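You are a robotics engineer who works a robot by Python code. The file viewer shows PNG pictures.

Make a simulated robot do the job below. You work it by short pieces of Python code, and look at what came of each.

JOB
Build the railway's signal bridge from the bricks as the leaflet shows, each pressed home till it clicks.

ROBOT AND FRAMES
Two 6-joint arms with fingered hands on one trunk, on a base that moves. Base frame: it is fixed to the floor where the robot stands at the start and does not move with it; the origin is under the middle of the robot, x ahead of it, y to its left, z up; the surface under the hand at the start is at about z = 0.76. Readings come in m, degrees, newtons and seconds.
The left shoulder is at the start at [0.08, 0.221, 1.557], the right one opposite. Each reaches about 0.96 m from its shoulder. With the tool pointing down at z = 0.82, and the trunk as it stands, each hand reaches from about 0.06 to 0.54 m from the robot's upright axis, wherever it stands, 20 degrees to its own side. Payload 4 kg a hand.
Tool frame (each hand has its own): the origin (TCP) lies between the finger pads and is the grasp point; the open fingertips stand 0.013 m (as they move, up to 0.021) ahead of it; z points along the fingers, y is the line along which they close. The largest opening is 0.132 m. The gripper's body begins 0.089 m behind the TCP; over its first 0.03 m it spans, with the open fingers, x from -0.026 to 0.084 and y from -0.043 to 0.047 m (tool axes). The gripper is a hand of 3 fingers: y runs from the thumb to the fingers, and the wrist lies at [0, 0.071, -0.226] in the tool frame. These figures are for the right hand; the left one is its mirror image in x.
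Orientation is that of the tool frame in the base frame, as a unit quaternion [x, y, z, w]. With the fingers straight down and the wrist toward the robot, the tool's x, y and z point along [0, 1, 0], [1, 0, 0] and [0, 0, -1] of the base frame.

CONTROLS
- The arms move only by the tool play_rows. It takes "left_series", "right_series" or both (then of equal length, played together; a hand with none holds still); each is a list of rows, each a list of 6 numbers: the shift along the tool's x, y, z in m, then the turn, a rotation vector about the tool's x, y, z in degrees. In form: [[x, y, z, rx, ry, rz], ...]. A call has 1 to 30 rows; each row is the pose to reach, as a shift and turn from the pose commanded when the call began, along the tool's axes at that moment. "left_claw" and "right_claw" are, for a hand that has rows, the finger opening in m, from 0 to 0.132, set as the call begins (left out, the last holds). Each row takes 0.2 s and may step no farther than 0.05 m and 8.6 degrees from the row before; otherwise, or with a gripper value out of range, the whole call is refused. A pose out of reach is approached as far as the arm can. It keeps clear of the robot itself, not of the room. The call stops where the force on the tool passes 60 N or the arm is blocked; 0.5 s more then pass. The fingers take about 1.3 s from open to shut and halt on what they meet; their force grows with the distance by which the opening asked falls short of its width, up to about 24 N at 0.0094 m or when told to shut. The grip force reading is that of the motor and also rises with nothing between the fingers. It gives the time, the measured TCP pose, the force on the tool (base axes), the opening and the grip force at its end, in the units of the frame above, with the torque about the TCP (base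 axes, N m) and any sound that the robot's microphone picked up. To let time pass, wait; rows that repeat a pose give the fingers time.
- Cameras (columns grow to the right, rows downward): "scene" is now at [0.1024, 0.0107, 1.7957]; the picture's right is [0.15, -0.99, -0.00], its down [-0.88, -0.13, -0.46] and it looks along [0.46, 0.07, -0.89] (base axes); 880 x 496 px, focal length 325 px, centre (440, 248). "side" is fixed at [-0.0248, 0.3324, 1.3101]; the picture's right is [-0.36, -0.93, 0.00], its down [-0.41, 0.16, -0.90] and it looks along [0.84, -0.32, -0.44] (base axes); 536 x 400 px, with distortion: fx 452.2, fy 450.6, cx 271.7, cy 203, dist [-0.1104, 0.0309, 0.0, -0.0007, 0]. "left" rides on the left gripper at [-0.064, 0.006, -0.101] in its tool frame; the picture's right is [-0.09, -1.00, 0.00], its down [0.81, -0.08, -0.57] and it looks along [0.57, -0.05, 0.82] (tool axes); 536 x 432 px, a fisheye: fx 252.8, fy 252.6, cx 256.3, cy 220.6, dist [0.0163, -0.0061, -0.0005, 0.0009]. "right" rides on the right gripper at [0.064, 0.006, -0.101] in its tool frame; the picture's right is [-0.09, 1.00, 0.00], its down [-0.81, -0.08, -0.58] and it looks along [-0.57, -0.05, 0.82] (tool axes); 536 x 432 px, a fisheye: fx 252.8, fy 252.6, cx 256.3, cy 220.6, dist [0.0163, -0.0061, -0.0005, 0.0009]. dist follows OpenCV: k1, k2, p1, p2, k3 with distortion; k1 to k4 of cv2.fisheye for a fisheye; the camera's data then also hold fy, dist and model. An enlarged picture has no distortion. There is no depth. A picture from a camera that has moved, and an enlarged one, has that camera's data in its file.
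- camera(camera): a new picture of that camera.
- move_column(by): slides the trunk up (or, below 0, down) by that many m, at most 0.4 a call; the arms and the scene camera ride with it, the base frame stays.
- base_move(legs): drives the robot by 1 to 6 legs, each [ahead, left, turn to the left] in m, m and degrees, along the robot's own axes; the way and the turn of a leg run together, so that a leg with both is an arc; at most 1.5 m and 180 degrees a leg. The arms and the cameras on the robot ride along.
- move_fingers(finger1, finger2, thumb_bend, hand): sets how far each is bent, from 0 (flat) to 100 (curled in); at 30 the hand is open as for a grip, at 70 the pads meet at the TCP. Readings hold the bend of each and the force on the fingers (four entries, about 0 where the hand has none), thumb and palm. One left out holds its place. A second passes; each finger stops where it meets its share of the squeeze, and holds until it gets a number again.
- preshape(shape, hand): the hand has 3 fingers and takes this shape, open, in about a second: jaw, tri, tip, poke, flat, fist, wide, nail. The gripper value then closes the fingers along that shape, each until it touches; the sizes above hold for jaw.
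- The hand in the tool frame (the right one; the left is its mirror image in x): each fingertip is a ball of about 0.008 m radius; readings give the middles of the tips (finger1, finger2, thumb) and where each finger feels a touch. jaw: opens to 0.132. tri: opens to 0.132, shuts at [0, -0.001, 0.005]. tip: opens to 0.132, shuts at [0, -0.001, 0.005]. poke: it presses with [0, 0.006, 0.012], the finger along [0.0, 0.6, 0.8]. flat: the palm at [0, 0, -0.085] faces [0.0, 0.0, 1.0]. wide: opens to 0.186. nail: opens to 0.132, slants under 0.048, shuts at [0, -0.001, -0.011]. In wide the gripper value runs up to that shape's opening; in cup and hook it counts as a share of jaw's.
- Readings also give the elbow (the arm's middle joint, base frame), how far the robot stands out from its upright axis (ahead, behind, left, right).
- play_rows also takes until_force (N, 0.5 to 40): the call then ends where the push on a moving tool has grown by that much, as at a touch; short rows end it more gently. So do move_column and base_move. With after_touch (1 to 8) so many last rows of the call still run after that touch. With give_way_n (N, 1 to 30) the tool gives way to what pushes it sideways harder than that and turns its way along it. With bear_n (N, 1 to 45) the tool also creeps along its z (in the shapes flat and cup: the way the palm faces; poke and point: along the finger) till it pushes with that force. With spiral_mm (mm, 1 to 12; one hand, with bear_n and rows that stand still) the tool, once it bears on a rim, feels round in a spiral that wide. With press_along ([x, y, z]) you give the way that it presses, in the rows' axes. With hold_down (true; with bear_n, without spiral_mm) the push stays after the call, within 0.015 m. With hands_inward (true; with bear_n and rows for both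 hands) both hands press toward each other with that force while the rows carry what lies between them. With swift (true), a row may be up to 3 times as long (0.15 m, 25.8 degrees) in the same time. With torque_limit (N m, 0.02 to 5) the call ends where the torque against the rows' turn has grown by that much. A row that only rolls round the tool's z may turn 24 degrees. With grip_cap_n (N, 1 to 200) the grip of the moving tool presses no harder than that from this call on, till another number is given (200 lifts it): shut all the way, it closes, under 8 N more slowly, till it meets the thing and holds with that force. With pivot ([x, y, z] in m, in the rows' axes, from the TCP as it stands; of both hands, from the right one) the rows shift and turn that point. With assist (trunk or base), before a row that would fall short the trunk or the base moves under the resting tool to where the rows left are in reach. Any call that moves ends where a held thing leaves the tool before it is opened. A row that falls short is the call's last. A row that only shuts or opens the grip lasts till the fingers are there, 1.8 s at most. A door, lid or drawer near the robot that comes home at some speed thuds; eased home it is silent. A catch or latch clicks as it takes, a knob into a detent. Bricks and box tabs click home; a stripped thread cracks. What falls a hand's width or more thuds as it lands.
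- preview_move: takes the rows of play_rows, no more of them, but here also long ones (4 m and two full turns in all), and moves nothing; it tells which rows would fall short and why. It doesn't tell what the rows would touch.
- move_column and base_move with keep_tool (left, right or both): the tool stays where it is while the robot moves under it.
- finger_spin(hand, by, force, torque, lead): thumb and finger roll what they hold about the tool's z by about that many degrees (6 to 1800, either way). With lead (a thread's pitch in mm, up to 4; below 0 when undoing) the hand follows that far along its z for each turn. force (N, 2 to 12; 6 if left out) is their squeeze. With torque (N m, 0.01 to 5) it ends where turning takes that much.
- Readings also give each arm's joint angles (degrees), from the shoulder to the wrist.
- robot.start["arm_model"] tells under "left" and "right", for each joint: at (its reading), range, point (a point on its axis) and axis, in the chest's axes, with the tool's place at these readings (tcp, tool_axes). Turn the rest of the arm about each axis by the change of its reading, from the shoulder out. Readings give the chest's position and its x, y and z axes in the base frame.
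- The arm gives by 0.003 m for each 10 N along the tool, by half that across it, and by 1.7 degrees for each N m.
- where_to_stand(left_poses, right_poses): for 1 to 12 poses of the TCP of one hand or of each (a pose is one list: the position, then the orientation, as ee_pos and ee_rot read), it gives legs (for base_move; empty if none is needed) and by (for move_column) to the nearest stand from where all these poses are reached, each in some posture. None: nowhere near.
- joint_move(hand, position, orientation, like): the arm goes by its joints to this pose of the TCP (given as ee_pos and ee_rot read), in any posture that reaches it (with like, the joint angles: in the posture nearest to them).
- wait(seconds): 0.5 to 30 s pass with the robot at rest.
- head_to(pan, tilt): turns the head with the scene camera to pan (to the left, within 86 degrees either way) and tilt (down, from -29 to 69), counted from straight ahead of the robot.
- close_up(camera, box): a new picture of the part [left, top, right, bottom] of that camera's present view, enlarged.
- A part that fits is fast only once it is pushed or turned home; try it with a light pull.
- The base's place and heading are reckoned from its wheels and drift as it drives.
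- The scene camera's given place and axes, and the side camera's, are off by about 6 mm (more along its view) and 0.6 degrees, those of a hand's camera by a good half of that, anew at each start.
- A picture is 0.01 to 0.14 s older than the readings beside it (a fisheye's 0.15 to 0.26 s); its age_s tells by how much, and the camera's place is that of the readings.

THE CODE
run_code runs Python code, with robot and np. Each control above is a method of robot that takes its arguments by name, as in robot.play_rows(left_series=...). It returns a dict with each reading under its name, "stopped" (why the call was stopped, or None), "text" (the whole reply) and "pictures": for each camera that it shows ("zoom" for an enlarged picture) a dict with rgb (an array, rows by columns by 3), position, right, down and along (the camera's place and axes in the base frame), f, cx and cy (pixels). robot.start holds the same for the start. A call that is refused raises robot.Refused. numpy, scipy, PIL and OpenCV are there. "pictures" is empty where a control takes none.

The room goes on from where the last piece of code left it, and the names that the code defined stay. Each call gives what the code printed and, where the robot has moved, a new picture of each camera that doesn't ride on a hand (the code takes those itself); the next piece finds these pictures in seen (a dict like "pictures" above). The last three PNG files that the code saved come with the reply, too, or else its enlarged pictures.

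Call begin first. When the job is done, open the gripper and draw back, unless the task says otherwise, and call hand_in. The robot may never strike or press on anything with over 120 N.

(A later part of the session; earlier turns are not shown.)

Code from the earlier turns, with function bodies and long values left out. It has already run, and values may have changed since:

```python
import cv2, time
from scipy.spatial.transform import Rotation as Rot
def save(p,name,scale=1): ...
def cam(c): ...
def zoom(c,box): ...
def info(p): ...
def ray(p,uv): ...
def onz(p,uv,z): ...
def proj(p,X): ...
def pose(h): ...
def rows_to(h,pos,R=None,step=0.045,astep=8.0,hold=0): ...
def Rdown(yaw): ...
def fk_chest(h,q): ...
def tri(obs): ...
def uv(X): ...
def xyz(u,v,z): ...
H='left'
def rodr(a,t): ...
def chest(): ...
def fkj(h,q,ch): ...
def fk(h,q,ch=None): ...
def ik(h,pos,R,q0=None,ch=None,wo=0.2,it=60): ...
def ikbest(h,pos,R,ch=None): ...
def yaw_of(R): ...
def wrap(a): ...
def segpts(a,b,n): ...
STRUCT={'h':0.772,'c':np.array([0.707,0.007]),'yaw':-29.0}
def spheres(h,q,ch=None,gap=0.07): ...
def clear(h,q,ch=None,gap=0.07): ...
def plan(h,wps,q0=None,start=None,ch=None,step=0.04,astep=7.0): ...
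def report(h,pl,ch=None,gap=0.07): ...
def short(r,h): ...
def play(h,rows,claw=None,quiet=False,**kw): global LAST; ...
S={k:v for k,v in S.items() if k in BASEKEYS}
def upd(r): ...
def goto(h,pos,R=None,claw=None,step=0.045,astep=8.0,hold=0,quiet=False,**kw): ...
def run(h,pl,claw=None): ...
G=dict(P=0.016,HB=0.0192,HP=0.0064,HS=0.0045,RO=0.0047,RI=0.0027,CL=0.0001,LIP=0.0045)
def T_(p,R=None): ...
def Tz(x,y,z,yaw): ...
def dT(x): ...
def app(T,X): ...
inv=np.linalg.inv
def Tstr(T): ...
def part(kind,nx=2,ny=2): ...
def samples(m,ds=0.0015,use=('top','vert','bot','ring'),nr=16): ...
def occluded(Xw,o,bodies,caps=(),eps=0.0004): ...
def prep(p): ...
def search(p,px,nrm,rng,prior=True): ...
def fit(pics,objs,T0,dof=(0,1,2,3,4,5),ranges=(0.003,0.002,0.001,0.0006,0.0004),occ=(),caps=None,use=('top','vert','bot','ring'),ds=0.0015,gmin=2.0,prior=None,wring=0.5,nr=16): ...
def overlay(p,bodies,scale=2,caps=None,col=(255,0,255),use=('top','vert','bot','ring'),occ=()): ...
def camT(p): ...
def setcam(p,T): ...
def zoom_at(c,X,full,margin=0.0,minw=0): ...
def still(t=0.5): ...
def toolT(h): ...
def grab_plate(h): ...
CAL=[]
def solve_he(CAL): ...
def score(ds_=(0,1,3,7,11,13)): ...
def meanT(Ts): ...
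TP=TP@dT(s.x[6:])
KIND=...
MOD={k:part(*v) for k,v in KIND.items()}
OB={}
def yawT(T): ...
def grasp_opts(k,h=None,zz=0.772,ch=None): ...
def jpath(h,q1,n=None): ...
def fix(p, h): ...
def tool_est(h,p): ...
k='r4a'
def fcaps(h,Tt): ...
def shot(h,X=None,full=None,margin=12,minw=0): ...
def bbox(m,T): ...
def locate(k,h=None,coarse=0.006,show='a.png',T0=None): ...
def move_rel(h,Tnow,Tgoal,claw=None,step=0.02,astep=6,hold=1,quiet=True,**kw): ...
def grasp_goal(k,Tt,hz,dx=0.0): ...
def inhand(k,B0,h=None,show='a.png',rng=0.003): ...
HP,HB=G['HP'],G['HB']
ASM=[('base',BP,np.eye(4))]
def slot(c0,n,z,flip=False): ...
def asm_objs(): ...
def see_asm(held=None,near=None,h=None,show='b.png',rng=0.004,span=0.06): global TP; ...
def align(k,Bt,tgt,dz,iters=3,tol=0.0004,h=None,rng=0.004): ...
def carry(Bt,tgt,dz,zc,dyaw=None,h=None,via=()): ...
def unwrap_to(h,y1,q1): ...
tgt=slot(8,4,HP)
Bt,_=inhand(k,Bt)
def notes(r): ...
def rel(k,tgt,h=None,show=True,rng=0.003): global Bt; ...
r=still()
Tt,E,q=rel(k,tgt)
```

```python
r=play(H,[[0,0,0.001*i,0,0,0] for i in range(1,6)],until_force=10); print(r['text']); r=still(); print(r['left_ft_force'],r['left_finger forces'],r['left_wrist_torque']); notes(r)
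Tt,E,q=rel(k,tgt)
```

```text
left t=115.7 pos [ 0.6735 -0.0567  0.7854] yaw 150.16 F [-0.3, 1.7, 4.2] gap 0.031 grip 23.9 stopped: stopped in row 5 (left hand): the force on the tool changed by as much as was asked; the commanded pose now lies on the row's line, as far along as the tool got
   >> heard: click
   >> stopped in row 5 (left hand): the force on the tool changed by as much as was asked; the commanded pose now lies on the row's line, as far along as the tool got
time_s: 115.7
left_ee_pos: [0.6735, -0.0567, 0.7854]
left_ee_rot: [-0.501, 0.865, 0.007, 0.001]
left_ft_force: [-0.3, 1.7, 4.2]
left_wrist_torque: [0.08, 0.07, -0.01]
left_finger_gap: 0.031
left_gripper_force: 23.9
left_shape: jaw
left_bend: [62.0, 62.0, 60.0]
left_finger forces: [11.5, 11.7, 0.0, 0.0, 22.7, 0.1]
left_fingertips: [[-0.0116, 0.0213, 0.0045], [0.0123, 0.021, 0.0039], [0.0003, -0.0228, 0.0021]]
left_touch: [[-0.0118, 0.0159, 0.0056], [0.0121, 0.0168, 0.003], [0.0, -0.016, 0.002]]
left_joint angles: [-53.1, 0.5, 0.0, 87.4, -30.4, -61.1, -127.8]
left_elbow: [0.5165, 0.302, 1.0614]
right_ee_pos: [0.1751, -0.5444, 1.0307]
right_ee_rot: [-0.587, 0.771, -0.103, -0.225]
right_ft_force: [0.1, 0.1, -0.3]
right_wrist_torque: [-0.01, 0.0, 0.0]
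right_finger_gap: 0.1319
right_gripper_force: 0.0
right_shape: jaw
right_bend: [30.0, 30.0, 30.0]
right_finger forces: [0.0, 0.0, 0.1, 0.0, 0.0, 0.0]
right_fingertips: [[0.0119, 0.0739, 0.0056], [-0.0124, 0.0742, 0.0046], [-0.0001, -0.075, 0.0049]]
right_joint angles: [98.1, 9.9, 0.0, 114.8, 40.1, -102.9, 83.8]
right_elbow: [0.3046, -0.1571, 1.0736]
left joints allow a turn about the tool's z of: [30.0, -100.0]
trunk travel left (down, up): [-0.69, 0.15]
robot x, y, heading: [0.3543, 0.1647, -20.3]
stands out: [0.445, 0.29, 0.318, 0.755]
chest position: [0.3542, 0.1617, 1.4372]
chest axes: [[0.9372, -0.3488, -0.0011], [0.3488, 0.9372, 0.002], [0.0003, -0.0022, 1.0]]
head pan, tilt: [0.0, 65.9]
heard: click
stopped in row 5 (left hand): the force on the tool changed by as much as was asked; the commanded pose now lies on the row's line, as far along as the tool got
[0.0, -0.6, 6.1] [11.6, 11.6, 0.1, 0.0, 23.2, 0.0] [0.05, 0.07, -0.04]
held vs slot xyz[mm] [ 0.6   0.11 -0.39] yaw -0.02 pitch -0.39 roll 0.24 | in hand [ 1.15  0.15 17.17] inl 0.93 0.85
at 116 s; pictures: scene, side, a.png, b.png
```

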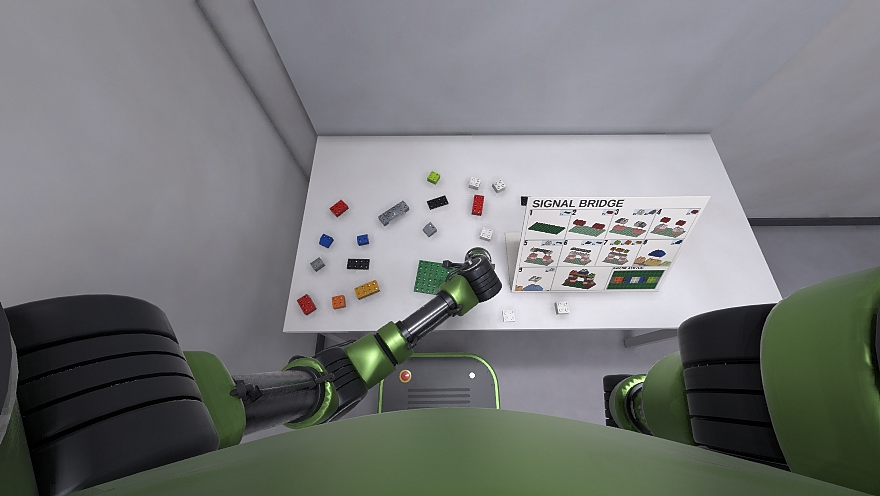

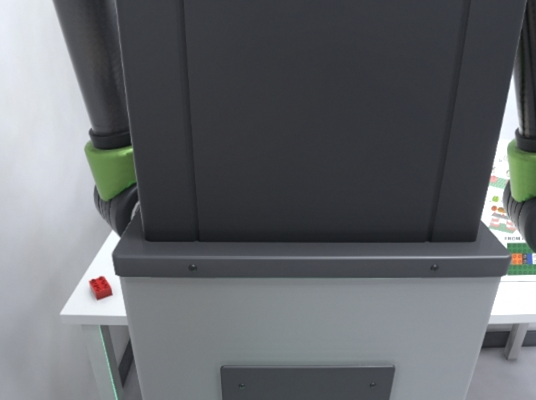

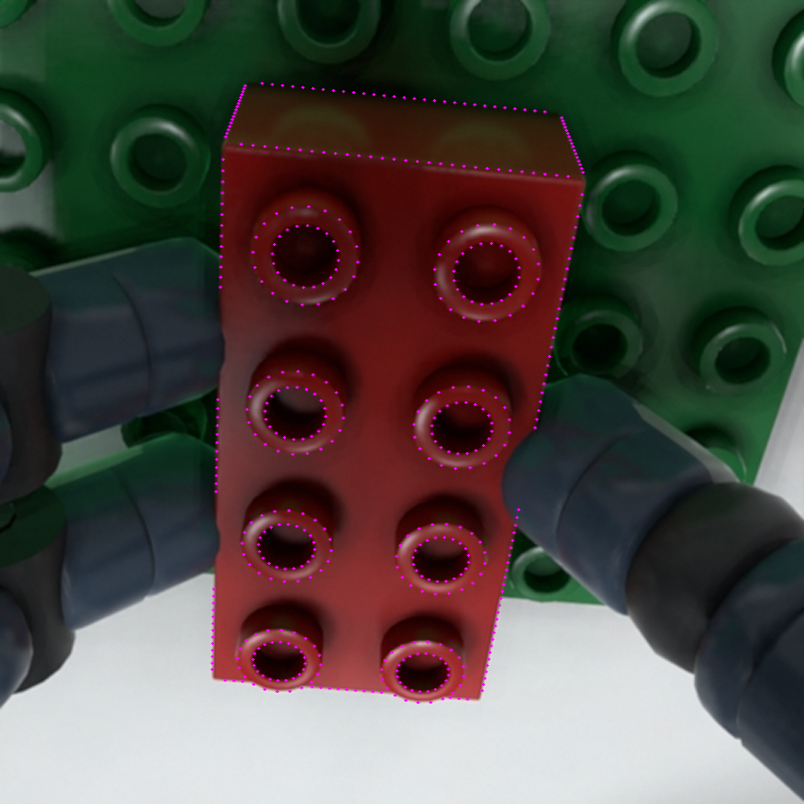

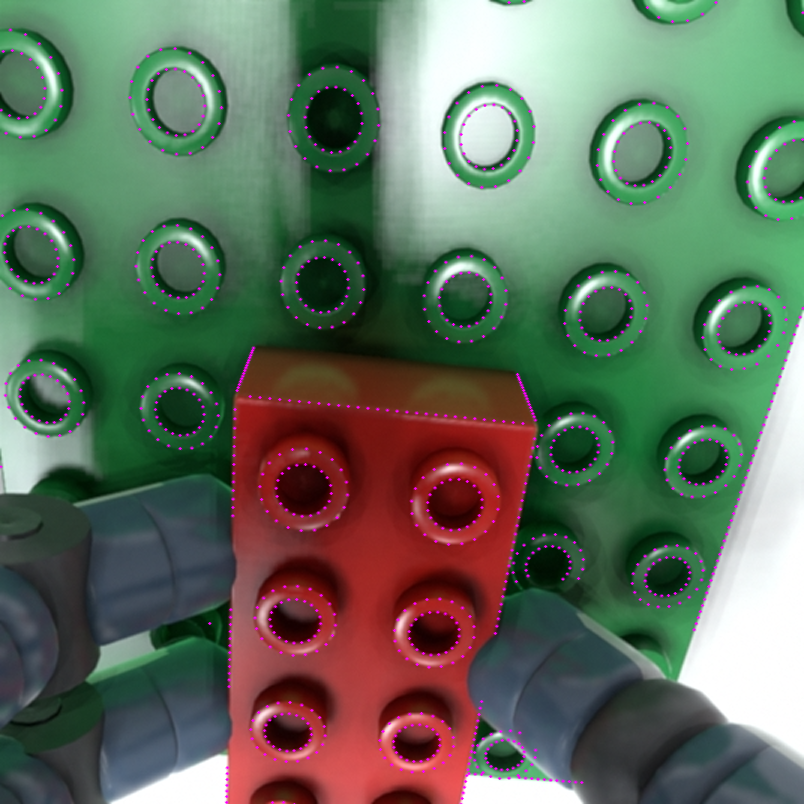

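```python
def release(h=None,gap=0.05,up=0.04):
    h=h or H
    play(h,[[0]*6]*3,claw=gap,quiet=True)
    play(h,[[0,0,-0.005,0,0,0],[0,0,-0.015,0,0,0],[0,0,-0.03,0,0,0],[0,0,-up,0,0,0]],quiet=True); still()
def commit(k,tgt):
    ASM.append((k,MOD[k],tgt)); STRUCT['h']=max(STRUCT['h'],0.761+tgt[2,3]+MOD[k]['h']+G['HS']); OB.pop(k,None)
    STRUCT['c']=TP[:2,3].copy(); STRUCT['yaw']=yawT(TP)+90
release(); commit(k,tgt); see_asm(None,tgt[:3,3],show='a.png')
f=CAL[5]['full']; save(f,'b.png',2)
print(uv(f['position']))
save(cam('right'),'c.png',2)
```

```text
asm xyz[mm] [706.83  -0.3  761.53] yaw -120.18 pitch 0.05 roll -0.10 inl 0.82 rms 0.116 n 2510
[0.6588 0.3379 1.0325]
at 121 s; pictures: scene, side, a.png, b.png, c.png
```

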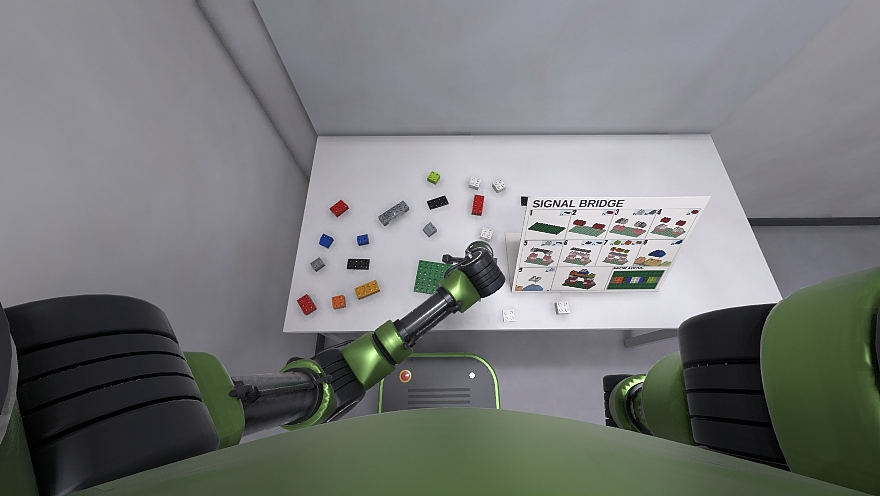

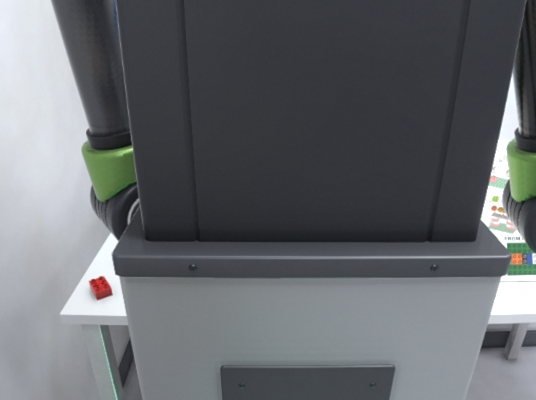

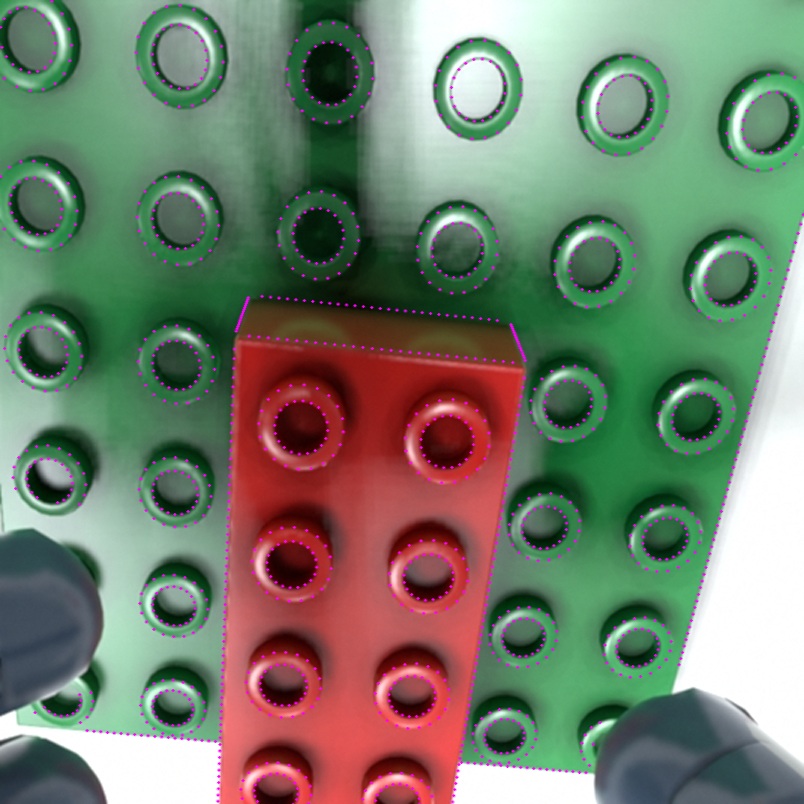

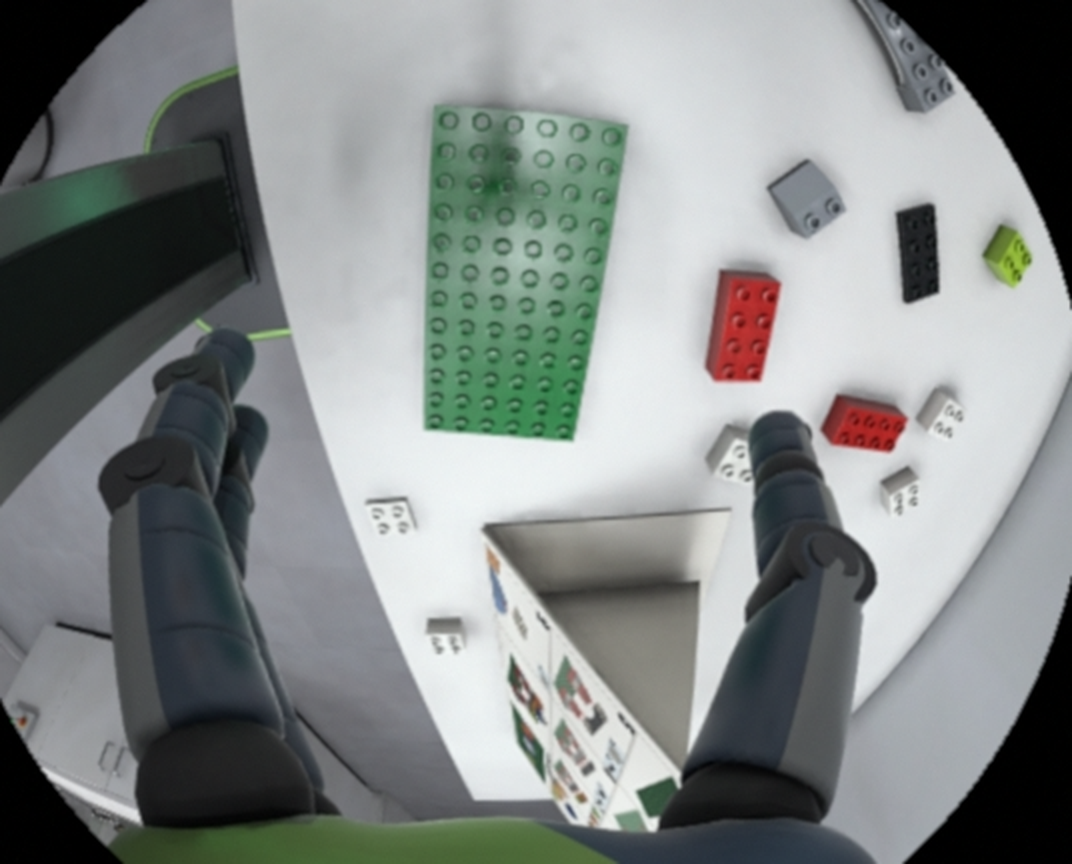

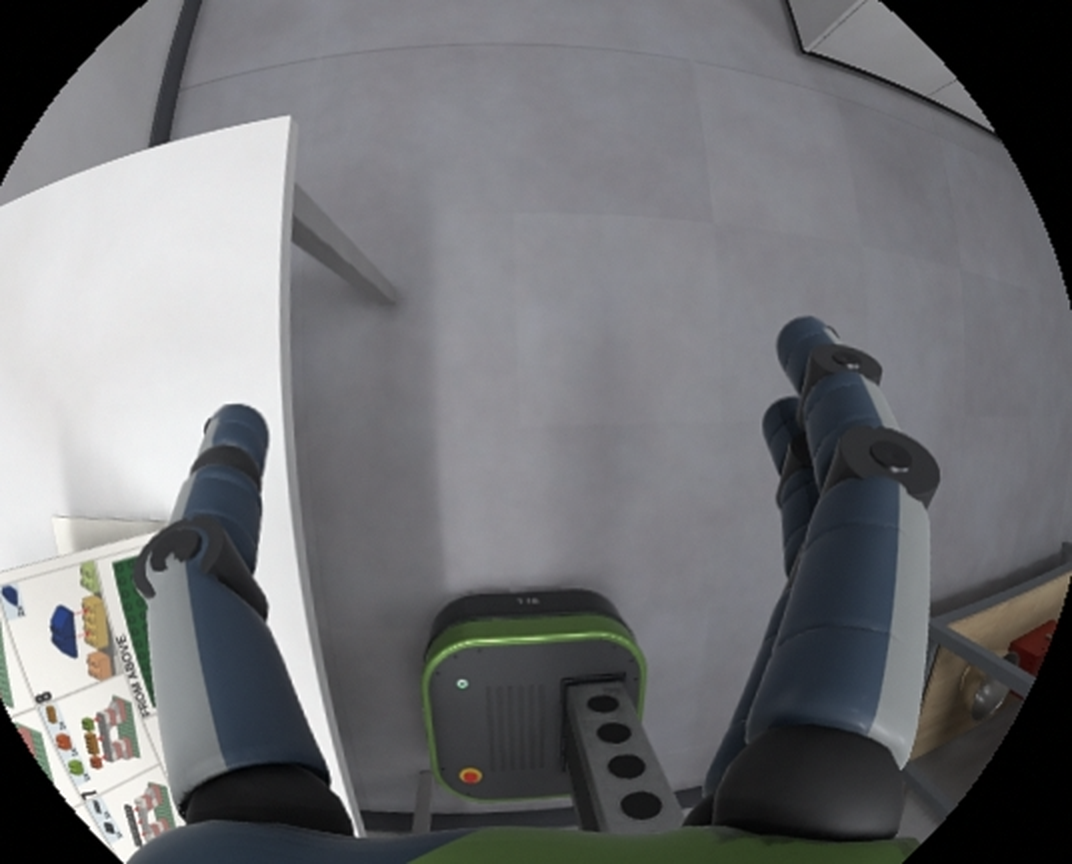

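```python
def stand_ch(u,v,cz,hd=-20.3):
    return xyz(u,v,cz),Rot.from_euler('z',hd,degrees=True).as_matrix()
def good(q): return q[3]>22 and q[5]>-109 and q[5]<-22 and abs(q[6])<160 and q[1]>-24 and q[0]>-70
def opts(k,ch,h=None,zz=0.775,zh=0.84):
    h=h or H; T=OB[k]; n=4 if (KIND[k][1]==2 and KIND[k][0]!='slope') else 2; out=[]
    for i in range(n):
        y=wrap(yawT(T)+90+i*360/n)
        for q in ikbest(h,[T[0,3],T[1,3],zz],Rdown(y),ch):
            q2,e=ik(h,np.array([T[0,3],T[1,3],zh]),Rdown(y),q,ch)
            if e>1e-3 or not good(q) or not good(q2): continue
            cl=clear(h,q,ch,0.05); cl2=clear(h,q2,ch,0.05); m=min(cl['leaf'][0],cl2['leaf'][0],cl['wall'][0],cl['back'][0])
            if m>0.015: out.append((y,q,m))
    return out
t0=time.time()
for (u,v,cz) in [(0.39,0.28,1.437),(0.39,0.28,1.35),(0.44,0.33,1.437),(0.44,0.33,1.35),(0.44,0.2,1.35)]:
    ch=stand_ch(u,v,cz); print('stand',u,v,cz)
    for kk in OB:
        o=opts(kk,ch)
        if o: print('   ',kk,['y%.0f j6 %.0f p%.0f m%.3f'%(y,q[6],q[5],m) for y,q,m in o])
    for x in(-0.064,0.064):
        for zz in(0.785,0.93):
            X=app(TP,np.array([[x,0,0]]))[0]; X[2]=zz; print('      place',x,zz,[np.round(q).astype(int).tolist() for q in ikbest(H,X,Rdown(150),ch)])
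print(time.time()-t0)
```

```text
stand 0.39 0.28 1.437
    r3a ['y-155 j6 -132 p-56 m0.174']
    k4b ['y-180 j6 -116 p-60 m0.140']
    gsa ['y109 j6 83 p-90 m0.090']
    gsb ['y-162 j6 -98 p-78 m0.131']
    bsa ['y-136 j6 -118 p-63 m0.163']
    bsb ['y83 j6 86 p-88 m0.202']
    arch ['y-162 j6 -114 p-66 m0.249']
    w1 ['y140 j6 -153 p-30 m0.112']
    w3 ['y49 j6 99 p-72 m0.021']
    r4b ['y60 j6 96 p-65 m0.105']
    wp ['y-16 j6 72 p-96 m0.023']
      place -0.064 0.785 [[-53, -24, 0, 108, -31, -57, -127]]
      place -0.064 0.93 [[-52, -23, 0, 133, -26, -79, -139]]
      place 0.064 0.785 [[-69, -9, 0, 96, -36, -69, -113]]
      place 0.064 0.93 [[-69, -7, 0, 119, -34, -90, -127]]
stand 0.39 0.28 1.35
    r3a ['y-155 j6 -139 p-69 m0.174']
    k4b ['y-180 j6 -125 p-73 m0.140']
    gsb ['y-162 j6 -107 p-89 m0.131']
    bsa ['y-136 j6 -127 p-75 m0.163']
    bsb ['y83 j6 95 p-99 m0.202']
    arch ['y-162 j6 -123 p-78 m0.249']
    lime ['y40 j6 72 p-93 m0.077', 'y-140 j6 -89 p-85 m0.116']
    w1 ['y50 j6 87 p-76 m0.100']
    w2 ['y98 j6 144 p-47 m0.093']
    w3 ['y49 j6 109 p-84 m0.021']
    r4b ['y60 j6 107 p-78 m0.105']
      place -0.064 0.785 [[-52, -25, 0, 124, -28, -70, -134]]
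      place -0.064 0.93 [[-52, -17, 0, 144, -26, -95, -147]]
      place 0.064 0.785 [[-69, -9, 0, 111, -34, -81, -121]]
      place 0.064 0.93 [[-69, -1, 0, 129, -34, -103, -136]]
stand 0.44 0.33 1.437
    r3a ['y-155 j6 -125 p-60 m0.174']
    k4b ['y-180 j6 -109 p-66 m0.140']
    gsb ['y-162 j6 -90 p-85 m0.131']
    bsa ['y-136 j6 -109 p-67 m0.163']
    bsb ['y83 j6 91 p-83 m0.202']
    arch ['y-162 j6 -106 p-72 m0.224']
    lime ['y-140 j6 -72 p-75 m0.116']
    w1 ['y140 j6 -143 p-36 m0.116']
    w3 ['y49 j6 106 p-66 m0.021']
    r4b ['y60 j6 103 p-62 m0.105']
      place -0.064 0.785 [[-69, -21, 0, 107, -37, -68, -111]]
      place -0.064 0.93 [[-69, -20, 0, 130, -34, -88, -126]]
      place 0.064 0.785 [[-80, -3, 0, 91, -38, -76, -104]]
      place 0.064 0.93 [[-80, -2, 0, 114, -37, -95, -119]]
stand 0.44 0.33 1.35
    r3a ['y-155 j6 -133 p-73 m0.174']
    k4b ['y-180 j6 -118 p-78 m0.140']
    gsb ['y-162 j6 -99 p-96 m0.131']
    bsa ['y-136 j6 -118 p-79 m0.163']
    bsb ['y83 j6 100 p-94 m0.202']
    arch ['y-162 j6 -115 p-84 m0.224']
    lime ['y40 j6 81 p-94 m0.077', 'y-140 j6 -86 p-92 m0.116']
    w1 ['y50 j6 95 p-76 m0.100', 'y140 j6 -152 p-54 m0.117']
    w2 ['y98 j6 154 p-46 m0.102']
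    w3 ['y49 j6 116 p-79 m0.021']
    r4b ['y60 j6 114 p-75 m0.105']
      place -0.064 0.785 [[-69, -22, 0, 122, -34, -79, -120]]
      place -0.064 0.93 [[-69, -14, 0, 141, -34, -102, -136]]
      place 0.064 0.785 [[-80, -4, 0, 106, -37, -87, -113]]
      place 0.064 0.93 [[-80, 4, 0, 124, -39, -107, -128]]
stand 0.44 0.2 1.35
    r3a ['y-155 j6 -153 p-64 m0.174']
    k4b ['y-180 j6 -133 p-72 m0.140']
    gsb ['y-162 j6 -112 p-85 m0.131']
    bsa ['y-136 j6 -144 p-67 m0.163']
    arch ['y-162 j6 -133 p-72 m0.249']
    lime ['y-140 j6 -99 p-89 m0.116']
    w1 ['y50 j6 92 p-90 m0.100', 'y-130 j6 -77 p-99 m0.064']
    w2 ['y98 j6 145 p-59 m0.087']
    w3 ['y49 j6 107 p-89 m0.021']
    r4b ['y60 j6 107 p-87 m0.105']
    k2 ['y66 j6 119 p-68 m0.030']
      place -0.064 0.785 [[-48, -40, 0, 132, -27, -61, -135]]
      place -0.064 0.93 []
      place 0.064 0.785 [[-74, -23, 0, 123, -36, -81, -116]]
      place 0.064 0.93 [[-74, -16, 0, 143, -36, -104, -132]]
14.53880500793457
at 121 s; pictures: none, as the robot has not moved
```

```python
def base_uv(): b=S['robot x, y, heading']; return uv(np.array([b[0],b[1],0]))[:2]
def drive(u,v,hd=None):
    b=S['robot x, y, heading']; d=xyz(u,v,0)[:2]-np.array(b[:2]); t=np.radians(b[2])
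    legs=[[float(d[0]*np.cos(t)+d[1]*np.sin(t)),float(-d[0]*np.sin(t)+d[1]*np.cos(t)),0]]
    if hd is not None: legs.append([0,0,float(hd-b[2])])
    r=upd(robot.base_move(legs=legs)); notes(r); still(); print('base',base_uv(),S['robot x, y, heading'][2],r['stopped'])
def trunk(cz):
    r=upd(robot.move_column(by=float(cz-S['chest position'][2]))); notes(r); still(); print('chest',S['chest position'],r['stopped'])
def safe(m,lim=0.012): return min(v[0] for kk,v in m.items() if kk!='table')>lim and m['table'][0]>0.01
def approach(k,yaw,h=None,zh=0.822,zc=None,spot=None):
    h=h or H; zc=zc or max(0.86,STRUCT['h']+0.045); T=OB[k]; p0,R=pose(h)
    per=90 if (KIND[k][1]==2 and KIND[k][0]!='slope') else 180
    y1=yaw+((yawT(T)+90-yaw+per/2)%per-per/2); pos=np.r_[T[:2,3],zh]
    qs=sorted(ikbest(h,pos,Rdown(y1)),key=lambda q:abs(q[6])); q1=qs[0]; dy=unwrap_to(h,y1,q1)
    wps=[(np.r_[p0[:2],max(zc,p0[2])],0)]
    if spot is not None:
        sp=xyz(spot[0],spot[1],zc); wps+=[(sp,dy*0.12),(sp,dy*0.76),(np.r_[pos[:2],zc],dy*0.12)]
    else: wps+=[(np.r_[pos[:2],zc],dy)]
    wps+=[(pos,0)]
    pl=plan(h,wps); m=report(h,pl,gap=0.05); print('dyaw %.0f'%dy,'safe',safe(m)); 
    if not safe(m) or pl[-1][3]>1e-3: raise RuntimeError('unsafe plan')
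    return pl
print(base_uv())
goto(H,xyz(0.62,0.36,0.88),Rdown(160),quiet=True)
drive(0.375,0.29)
see_asm(None,None,show='a.png',rng=0.008)
k='r4b'; pl=approach(k,60,spot=(0.80,0.33))
```

```text
[0.2717 0.2809]
base [0.3744 0.2866] -20.7 None
asm xyz[mm] [706.62  -0.1  761.95] yaw -120.17 pitch 0.05 roll -0.10 inl 0.65 rms 0.132 n 1438
plan n=42 tilt 29 dqmax 9 end err 0.0000 q [-31, 29, 0, 53, 40, -71, 102] {'leaf': (0.099, 'wrist'), 'wall': (0.209, 'upper'), 'back': (0.182, 'cam'), 'struct': (0.072, 'finger'), 'table': (0.047, 'finger')}
dyaw 259 safe True
at 125 s; pictures: scene, side, a.png
```

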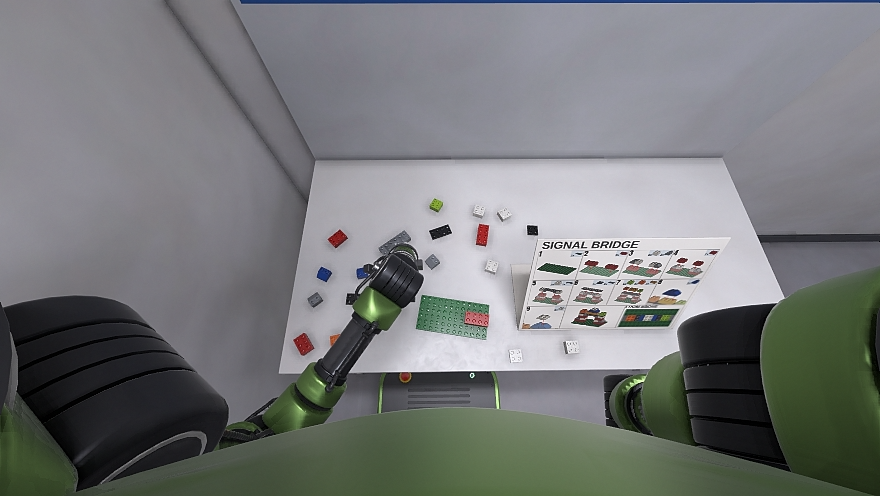

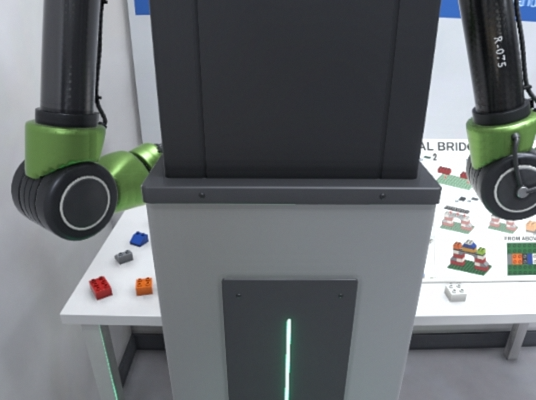

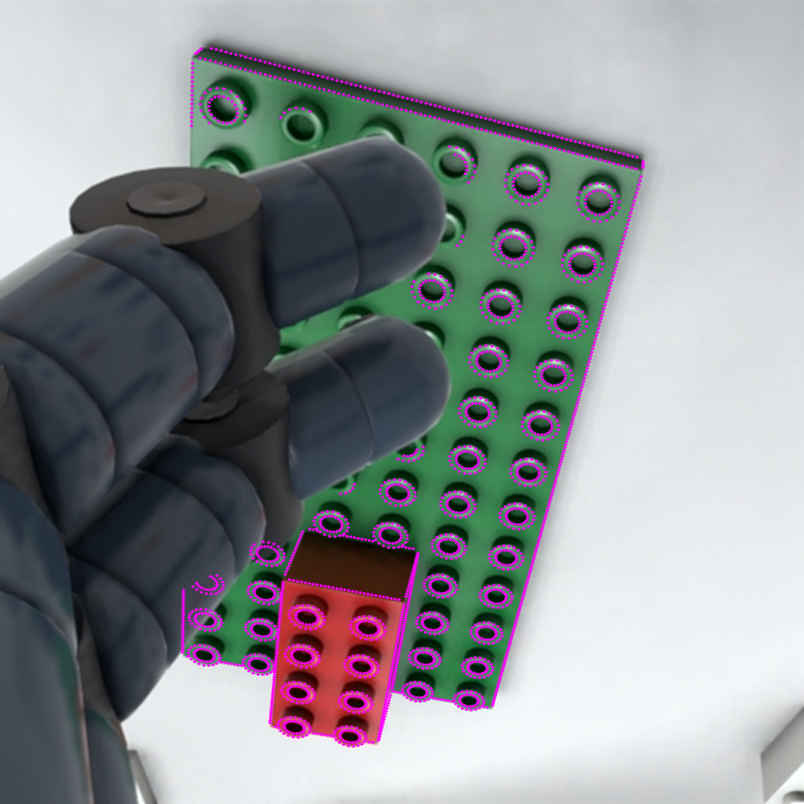

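```python
def nb_clear(k,Tt,gap):
    g=gap/2+0.008; pts=[]
    for x,s in((-0.012,1),(0.012,1),(0,-1)):
        for a,r in((0,0.008),(0.007,0.009),(0.014,0.009),(0.021,0.01),(0.028,0.012)):
            pts.append((np.array([x,s*g,0.005])+a*np.array([0,s*0.72,-0.69]),r))
    X=app(Tt,np.array([p for p,_ in pts])); r=np.array([r for _,r in pts]); best=(1,None)
    for kk,T in OB.items():
        if kk==k: continue
        m=MOD[kk]; L=app(inv(T),X); hs=np.array([m['nx']*0.008,0.016]); d=np.sqrt((np.maximum(0,np.abs(L[:,:2])-hs)**2).sum(1)+np.maximum(0,L[:,2]-m['h']-0.0046)**2)-r
        if d.min()<best[0]: best=(round(float(d.min()),4),kk)
    return best
def lower(k,hz=0.0195,dx=0.0,gap=0.05,h=None,coarse=0.006):
    h=h or H
    T,z,inf=locate(k,h,coarse=coarse)
    if inf['inl']<0.6: raise RuntimeError('poor fit')
    nb=nb_clear(k,grasp_goal(k,z['tool'],hz,dx),gap); print('neighbour',nb)
    if nb[0]<0.002: raise RuntimeError('neighbour')
    move_rel(h,z['tool'],grasp_goal(k,z['tool'],max(hz,MOD[k]['h'])+0.018,dx),claw=gap); still()
    T,z,inf=locate(k,h,coarse=0.0019)
    if inf['inl']<0.6: raise RuntimeError('poor fit')
    for i in range(3):
        r=move_rel(h,z['tool'],grasp_goal(k,z['tool'],hz,dx),until_force=4); still()
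        T,z,inf=locate(k,h,coarse=0.0019,show='b.png')
        E=inv(grasp_goal(k,z['tool'],hz,dx))@z['tool']
        if r['stopped'] or (np.abs(E[:2,3]).max()<0.0012 and abs(E[2,3])<0.0008): break
    return inv(z['tool'])@T
def grip(k,B0,h=None,up=0.045,**kw):
    global Bt
    h=h or H
    r=play(h,[[0]*6]*4,claw=0.0,**kw)
    r=play(h,[[0,0,-0.005,0,0,0],[0,0,-0.02,0,0,0],[0,0,-up,0,0,0]]); still()
    Bt,inf=inhand(k,B0,h,show='c.png'); return Bt
run(H,pl,claw=0.05); still()
B0=lower(k,hz=0.0202)
```

```text
left t=136.3 pos [ 0.9144 -0.1768  0.8256] yaw 59.26 F [0.6, 0.6, 0.7] gap 0.0504 grip 0.1 stopped: None
locate r4b xyz[mm] [ 903.35 -176.24  761.33] yaw 148.76 pitch 0.00 roll 0.00 inl 0.91 rms 0.101 | in tool xyz[mm] [ 9.72 -4.83 64.29] yaw 1.13 pitch 0.15 roll 179.91
neighbour (0.04, 'k4b')
locate r4b xyz[mm] [ 904.28 -176.05  761.38] yaw 148.68 pitch 0.00 roll 0.00 inl 0.94 rms 0.092 | in tool xyz[mm] [ 0.2  -0.06 36.39] yaw 0.08 pitch 0.20 roll 179.99
locate r4b xyz[mm] [ 903.37 -175.28  760.08] yaw 148.75 pitch 0.00 roll 0.00 inl 0.94 rms 0.091 | in tool xyz[mm] [-1.48  0.59 21.39] yaw -0.44 pitch -0.34 roll 179.94
locate r4b xyz[mm] [ 904.54 -176.3   761.76] yaw 148.68 pitch 0.00 roll 0.00 inl 0.94 rms 0.097 | in tool xyz[mm] [ 0.44 -0.97 19.64] yaw 0.07 pitch -0.01 roll -179.94
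at 141 s; pictures: scene, side, a.png, b.png
```

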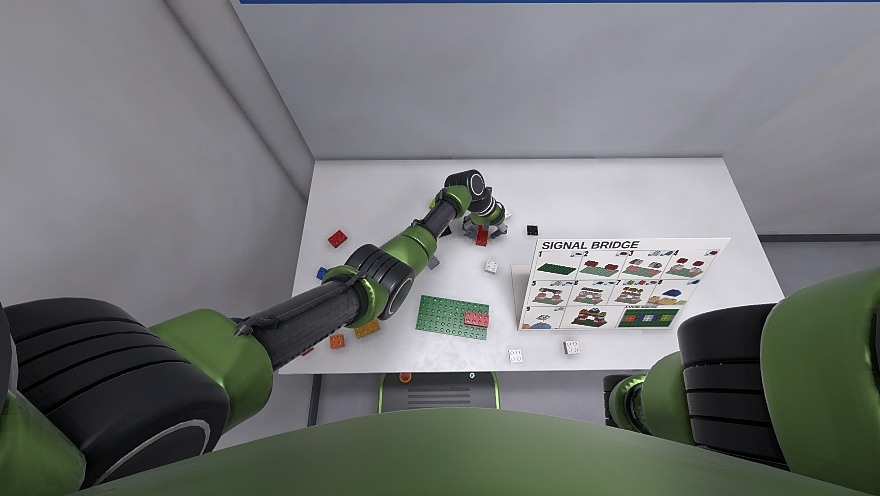

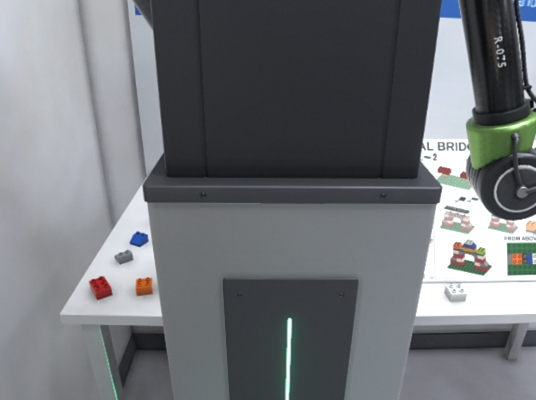

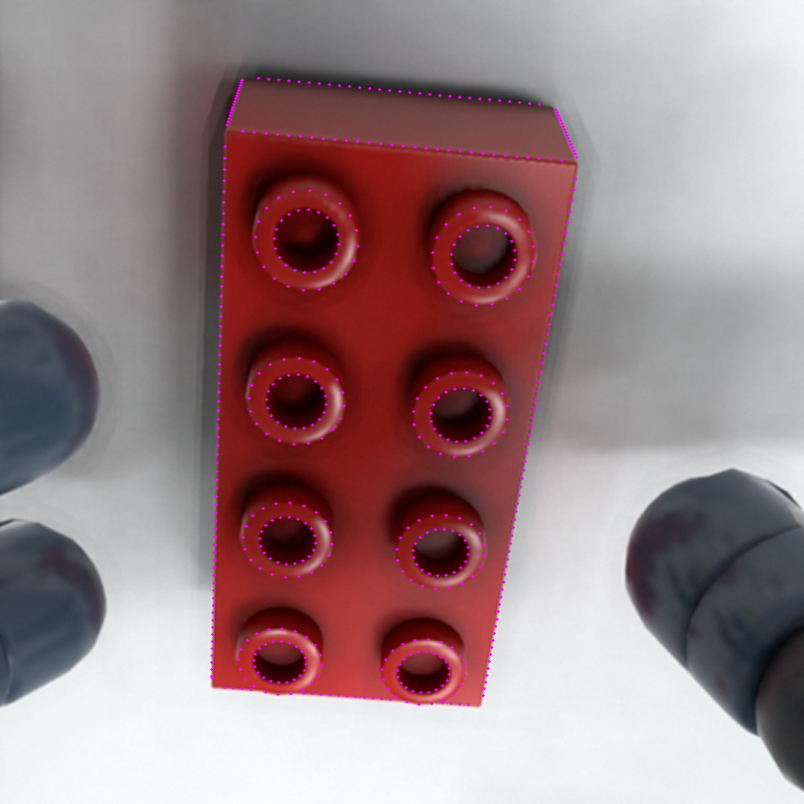

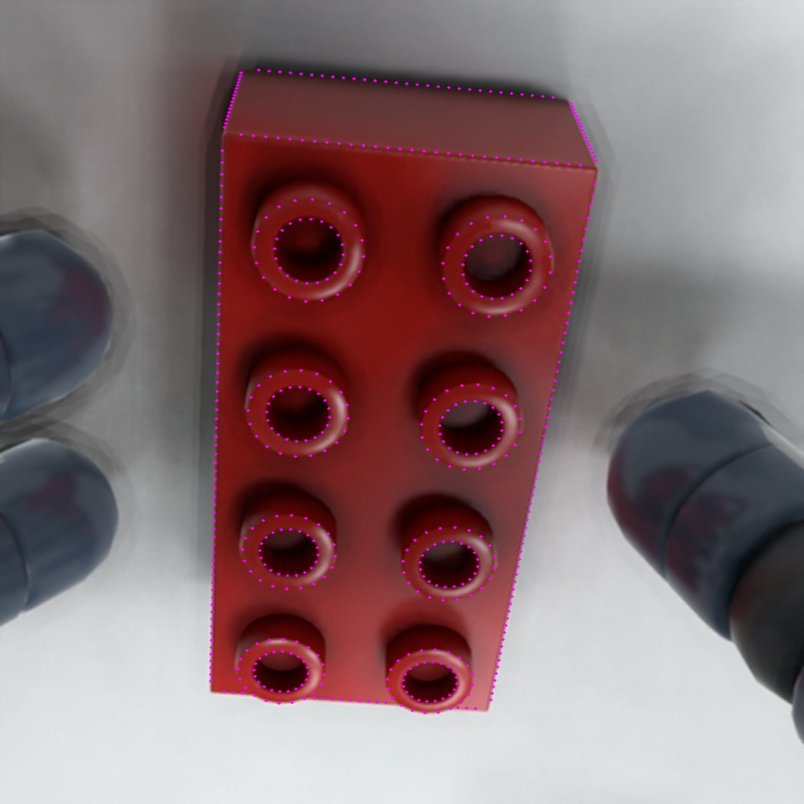

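```python
BIAS=np.array([0.0005,0.0001,-0.0003])
def carry(tgt,dz=0.022,h=None,spot=None,zc=None):
    h=h or H; goal=TP@tgt@T_([0,0,dz])@inv(Bt); p0,R=pose(h); y1=yaw_of(Rot.from_matrix(goal[:3,:3]))
    zc=zc or max(0.86,STRUCT['h']+0.055)
    q1=sorted(ikbest(h,goal[:3,3],Rdown(y1)),key=lambda q:abs(q[6]))[0]; dy=unwrap_to(h,y1,q1)
    wps=[(np.r_[p0[:2],max(zc,p0[2])],0)]; top=np.r_[goal[:2,3],max(zc,goal[2,3])]
    if spot is not None:
        sp=xyz(spot[0],spot[1],zc); wps+=[(sp,dy*0.12),(sp,dy*0.76),(top,dy*0.12)]
    else: wps+=[(top,dy)]
    wps+=[(goal[:3,3],0)]
    pl=plan(h,wps); m=report(h,pl[:-1],gap=0.032); print('dyaw %.0f'%dy,'safe',safe(m))
    if not safe(m,0.008) or pl[-1][3]>1e-3: raise RuntimeError('unsafe plan')
    pl[-1]=(goal[:3,3],Rot.from_matrix(goal[:3,:3]),pl[-1][2],pl[-1][3]); return pl
def bias(tgt): return T_(BIAS)@tgt
def align(k,tgt,h=None,dz=0.0065,iters=6,tol=0.00055,rng=0.006):
    h=h or H
    for i in range(iters+1):
        Tt,E,q=rel(k,tgt,h,rng=rng); rng=0.003
        if q<0.55: raise RuntimeError('poor fit')
        E=inv(TP@bias(tgt))@Tt@Bt; ang=np.degrees(Rot.from_matrix(E[:3,:3]).as_rotvec()); lat=np.hypot(E[0,3],E[1,3])
        if i==iters or (lat<tol and E[2,3]<dz+0.0015 and np.abs(ang[:2]).max()<0.9 and abs(ang[2])<0.5): break
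        d=dz if (E[2,3]<0.014) else dz+0.003
        goal=TP@bias(tgt)@T_([0,0,d])@inv(Bt)
        if np.abs(ang[:2]).max()<0.5 and abs(ang[2])<0.35:
            g2=Tt.copy(); g2[:3,3]+=(TP@bias(tgt)@T_([0,0,d]))[:3,3]-(Tt@Bt)[:3,3]; goal=g2
        move_rel(h,Tt,goal,until_force=4); still()
    return E
def touch(k,tgt,h=None,f=5,n=9):
    h=h or H
    r=play(h,[[0,0,0.001*i,0,0,0] for i in range(1,n+1)],until_force=f,quiet=True); r=still()
    return rel(k,tgt,h)[1]
def press(k,tgt,f=34,n=24,h=None):
    h=h or H
    r=play(h,[[0,0,0.001*i,0,0,0] for i in range(1,n+1)],until_force=f); c='click' in r['text']; r=still(); notes(r); c|='click' in r['text']
    print('CLICK' if c else 'no click',r[h+'_ft_force']); return c,rel(k,tgt,h)[1]
grip(k,B0)
tgt=slot(0,4,HP)
pl=carry(tgt,spot=(0.80,0.33)); run(H,pl); still()
E=align(k,tgt); E=touch(k,tgt)
```

```text
left t=143.2 pos [ 0.9045 -0.174   0.7805] yaw 58.79 F [-0.3, 0.0, -0.2] gap 0.0294 grip 23.9 stopped: None
left t=144.4 pos [ 0.9045 -0.1741  0.8268] yaw 58.79 F [-0.1, -0.9, -0.1] gap 0.0294 grip 24.2 stopped: None
in hand xyz[mm] [ 0.67 -0.19 18.6 ] yaw 0.44 pitch 0.78 roll -177.44 inl 0.97 rms 0.086 sd [0.07 0.08 0.1  0.23 0.12 0.07]
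plan n=42 tilt 29 dqmax 9 end err 0.0000 q [-51, -22, 0, 116, -28, -64, -132] {'leaf': (0.093, 'wrist'), 'wall': (0.181, 'upper'), 'back': (0.189, 'cam'), 'struct': (0.029, 'finger'), 'table': (0.06, 'finger')}
dyaw -269 safe True
left t=156.4 pos [0.7385 0.0561 0.8095] yaw 149.76 F [-0.3, -0.2, -0.1] gap 0.0293 grip 24.0 stopped: None
held vs slot xyz[mm] [-1.59 -0.66 23.38] yaw -0.45 pitch 0.05 roll -1.15 | in hand [ 0.42 -0.19 18.55] inl 0.98 0.67
held vs slot xyz[mm] [-0.82  0.48  9.19] yaw 0.18 pitch -0.31 roll -0.13 | in hand [ 0.43 -0.26 18.45] inl 0.97 0.65
held vs slot xyz[mm] [1.14 0.44 5.77] yaw 0.29 pitch -0.88 roll -0.79 | in hand [ 0.58 -0.29 18.34] inl 0.96 0.65
held vs slot xyz[mm] [0.55 0.12 5.39] yaw -0.23 pitch -0.08 roll 0.02 | in hand [ 0.58 -0.3  18.32] inl 0.96 0.65
left t=163.4 pos [0.739  0.0544 0.7893] yaw 150.01 F [-1.4, -0.8, 1.2] gap 0.0302 grip 24.2 stopped: stopped in row 7 (left hand): the force on the tool changed by as much as was asked; the commanded pose now lies on the row's line, as far along as the tool got
   >> stopped in row 7 (left hand): the force on the tool changed by as much as was asked; the commanded pose now lies on the row's line, as far along as the tool got
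held vs slot xyz[mm] [ 0.1  -0.03  3.43] yaw 0.01 pitch -0.33 roll -0.38 | in hand [ 0.69 -0.22 18.16] inl 0.95 0.66
at 164 s; pictures: scene, side, c.png, a.png, b.png
```

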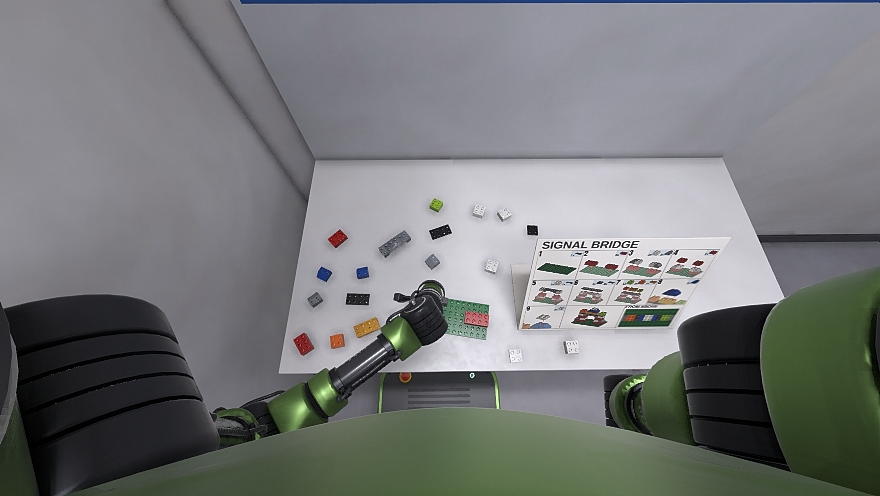

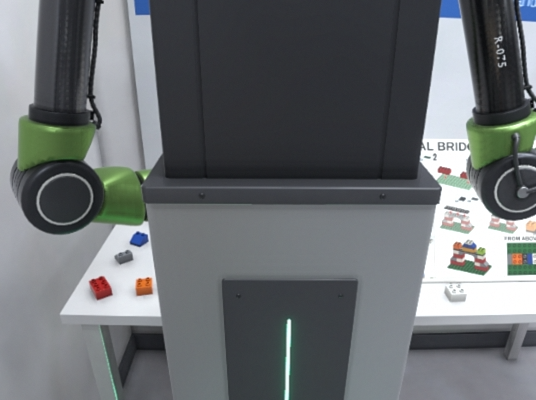

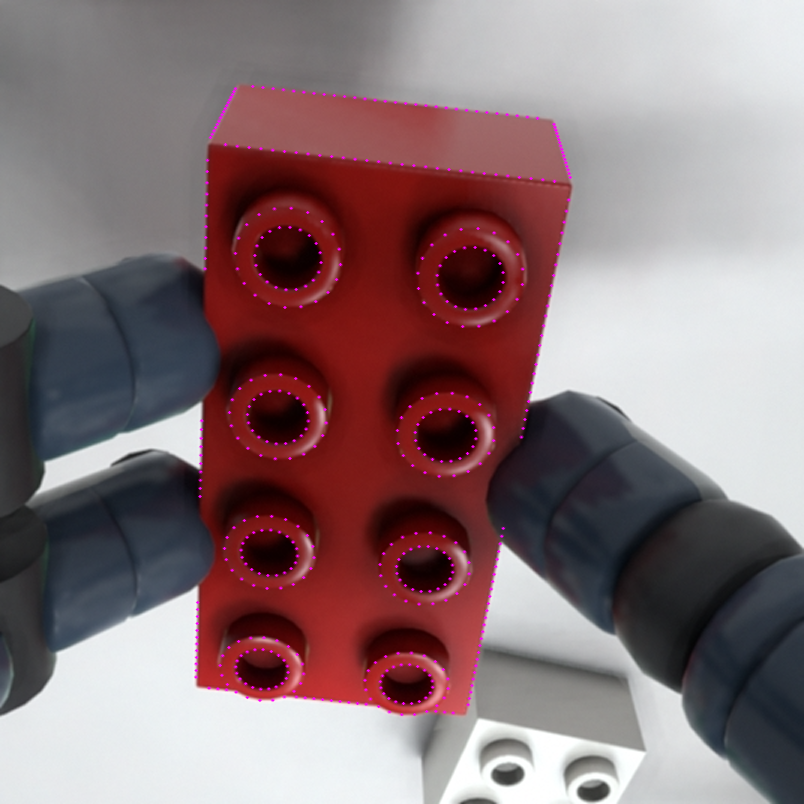

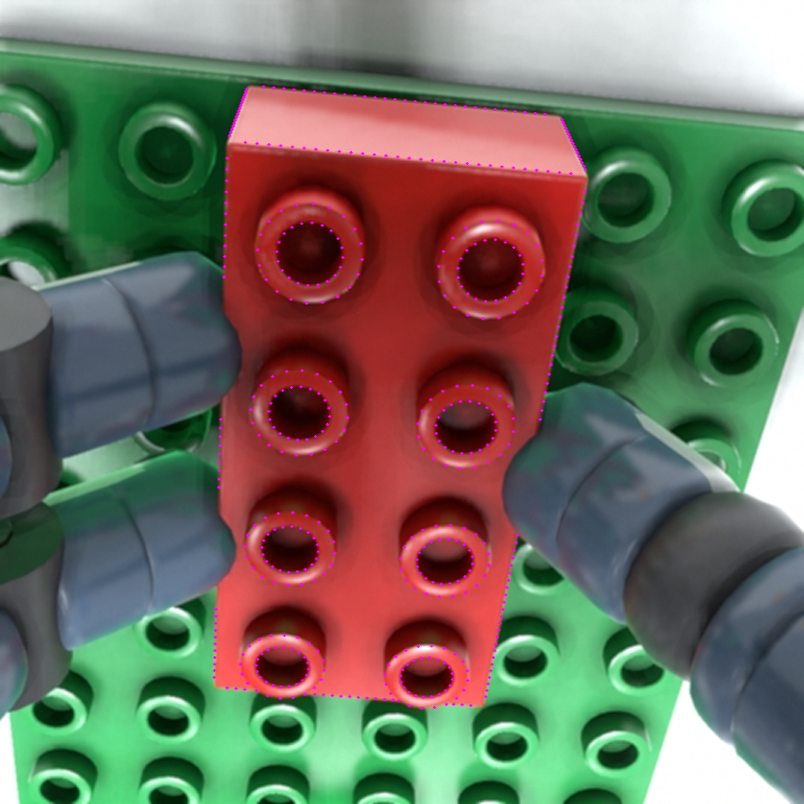

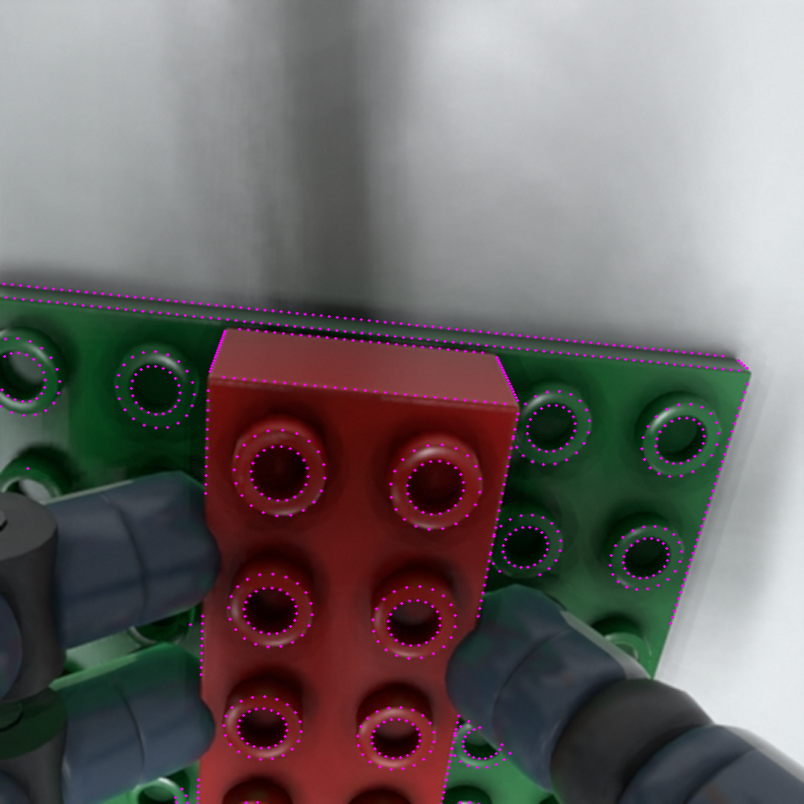

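```python
c,E=press(k,tgt,f=36,n=26)
```

```text
left t=168.9 pos [0.74   0.054  0.7833] yaw 150.01 F [-0.2, -0.3, 5.2] gap 0.0309 grip 24.2 stopped: stopped in row 22 (left hand): the force on the tool changed by as much as was asked; the commanded pose now lies on the row's line, as far along as the tool got
   >> heard: click
   >> stopped in row 22 (left hand): the force on the tool changed by as much as was asked; the commanded pose now lies on the row's line, as far along as the tool got
CLICK [-0.3, -0.3, 4.0]
held vs slot xyz[mm] [ 0.17 -0.02  0.19] yaw 0.04 pitch -0.40 roll 0.25 | in hand [ 0.73  1.14 16.98] inl 0.96 0.66
at 169 s; pictures: scene, side, a.png, b.png
```

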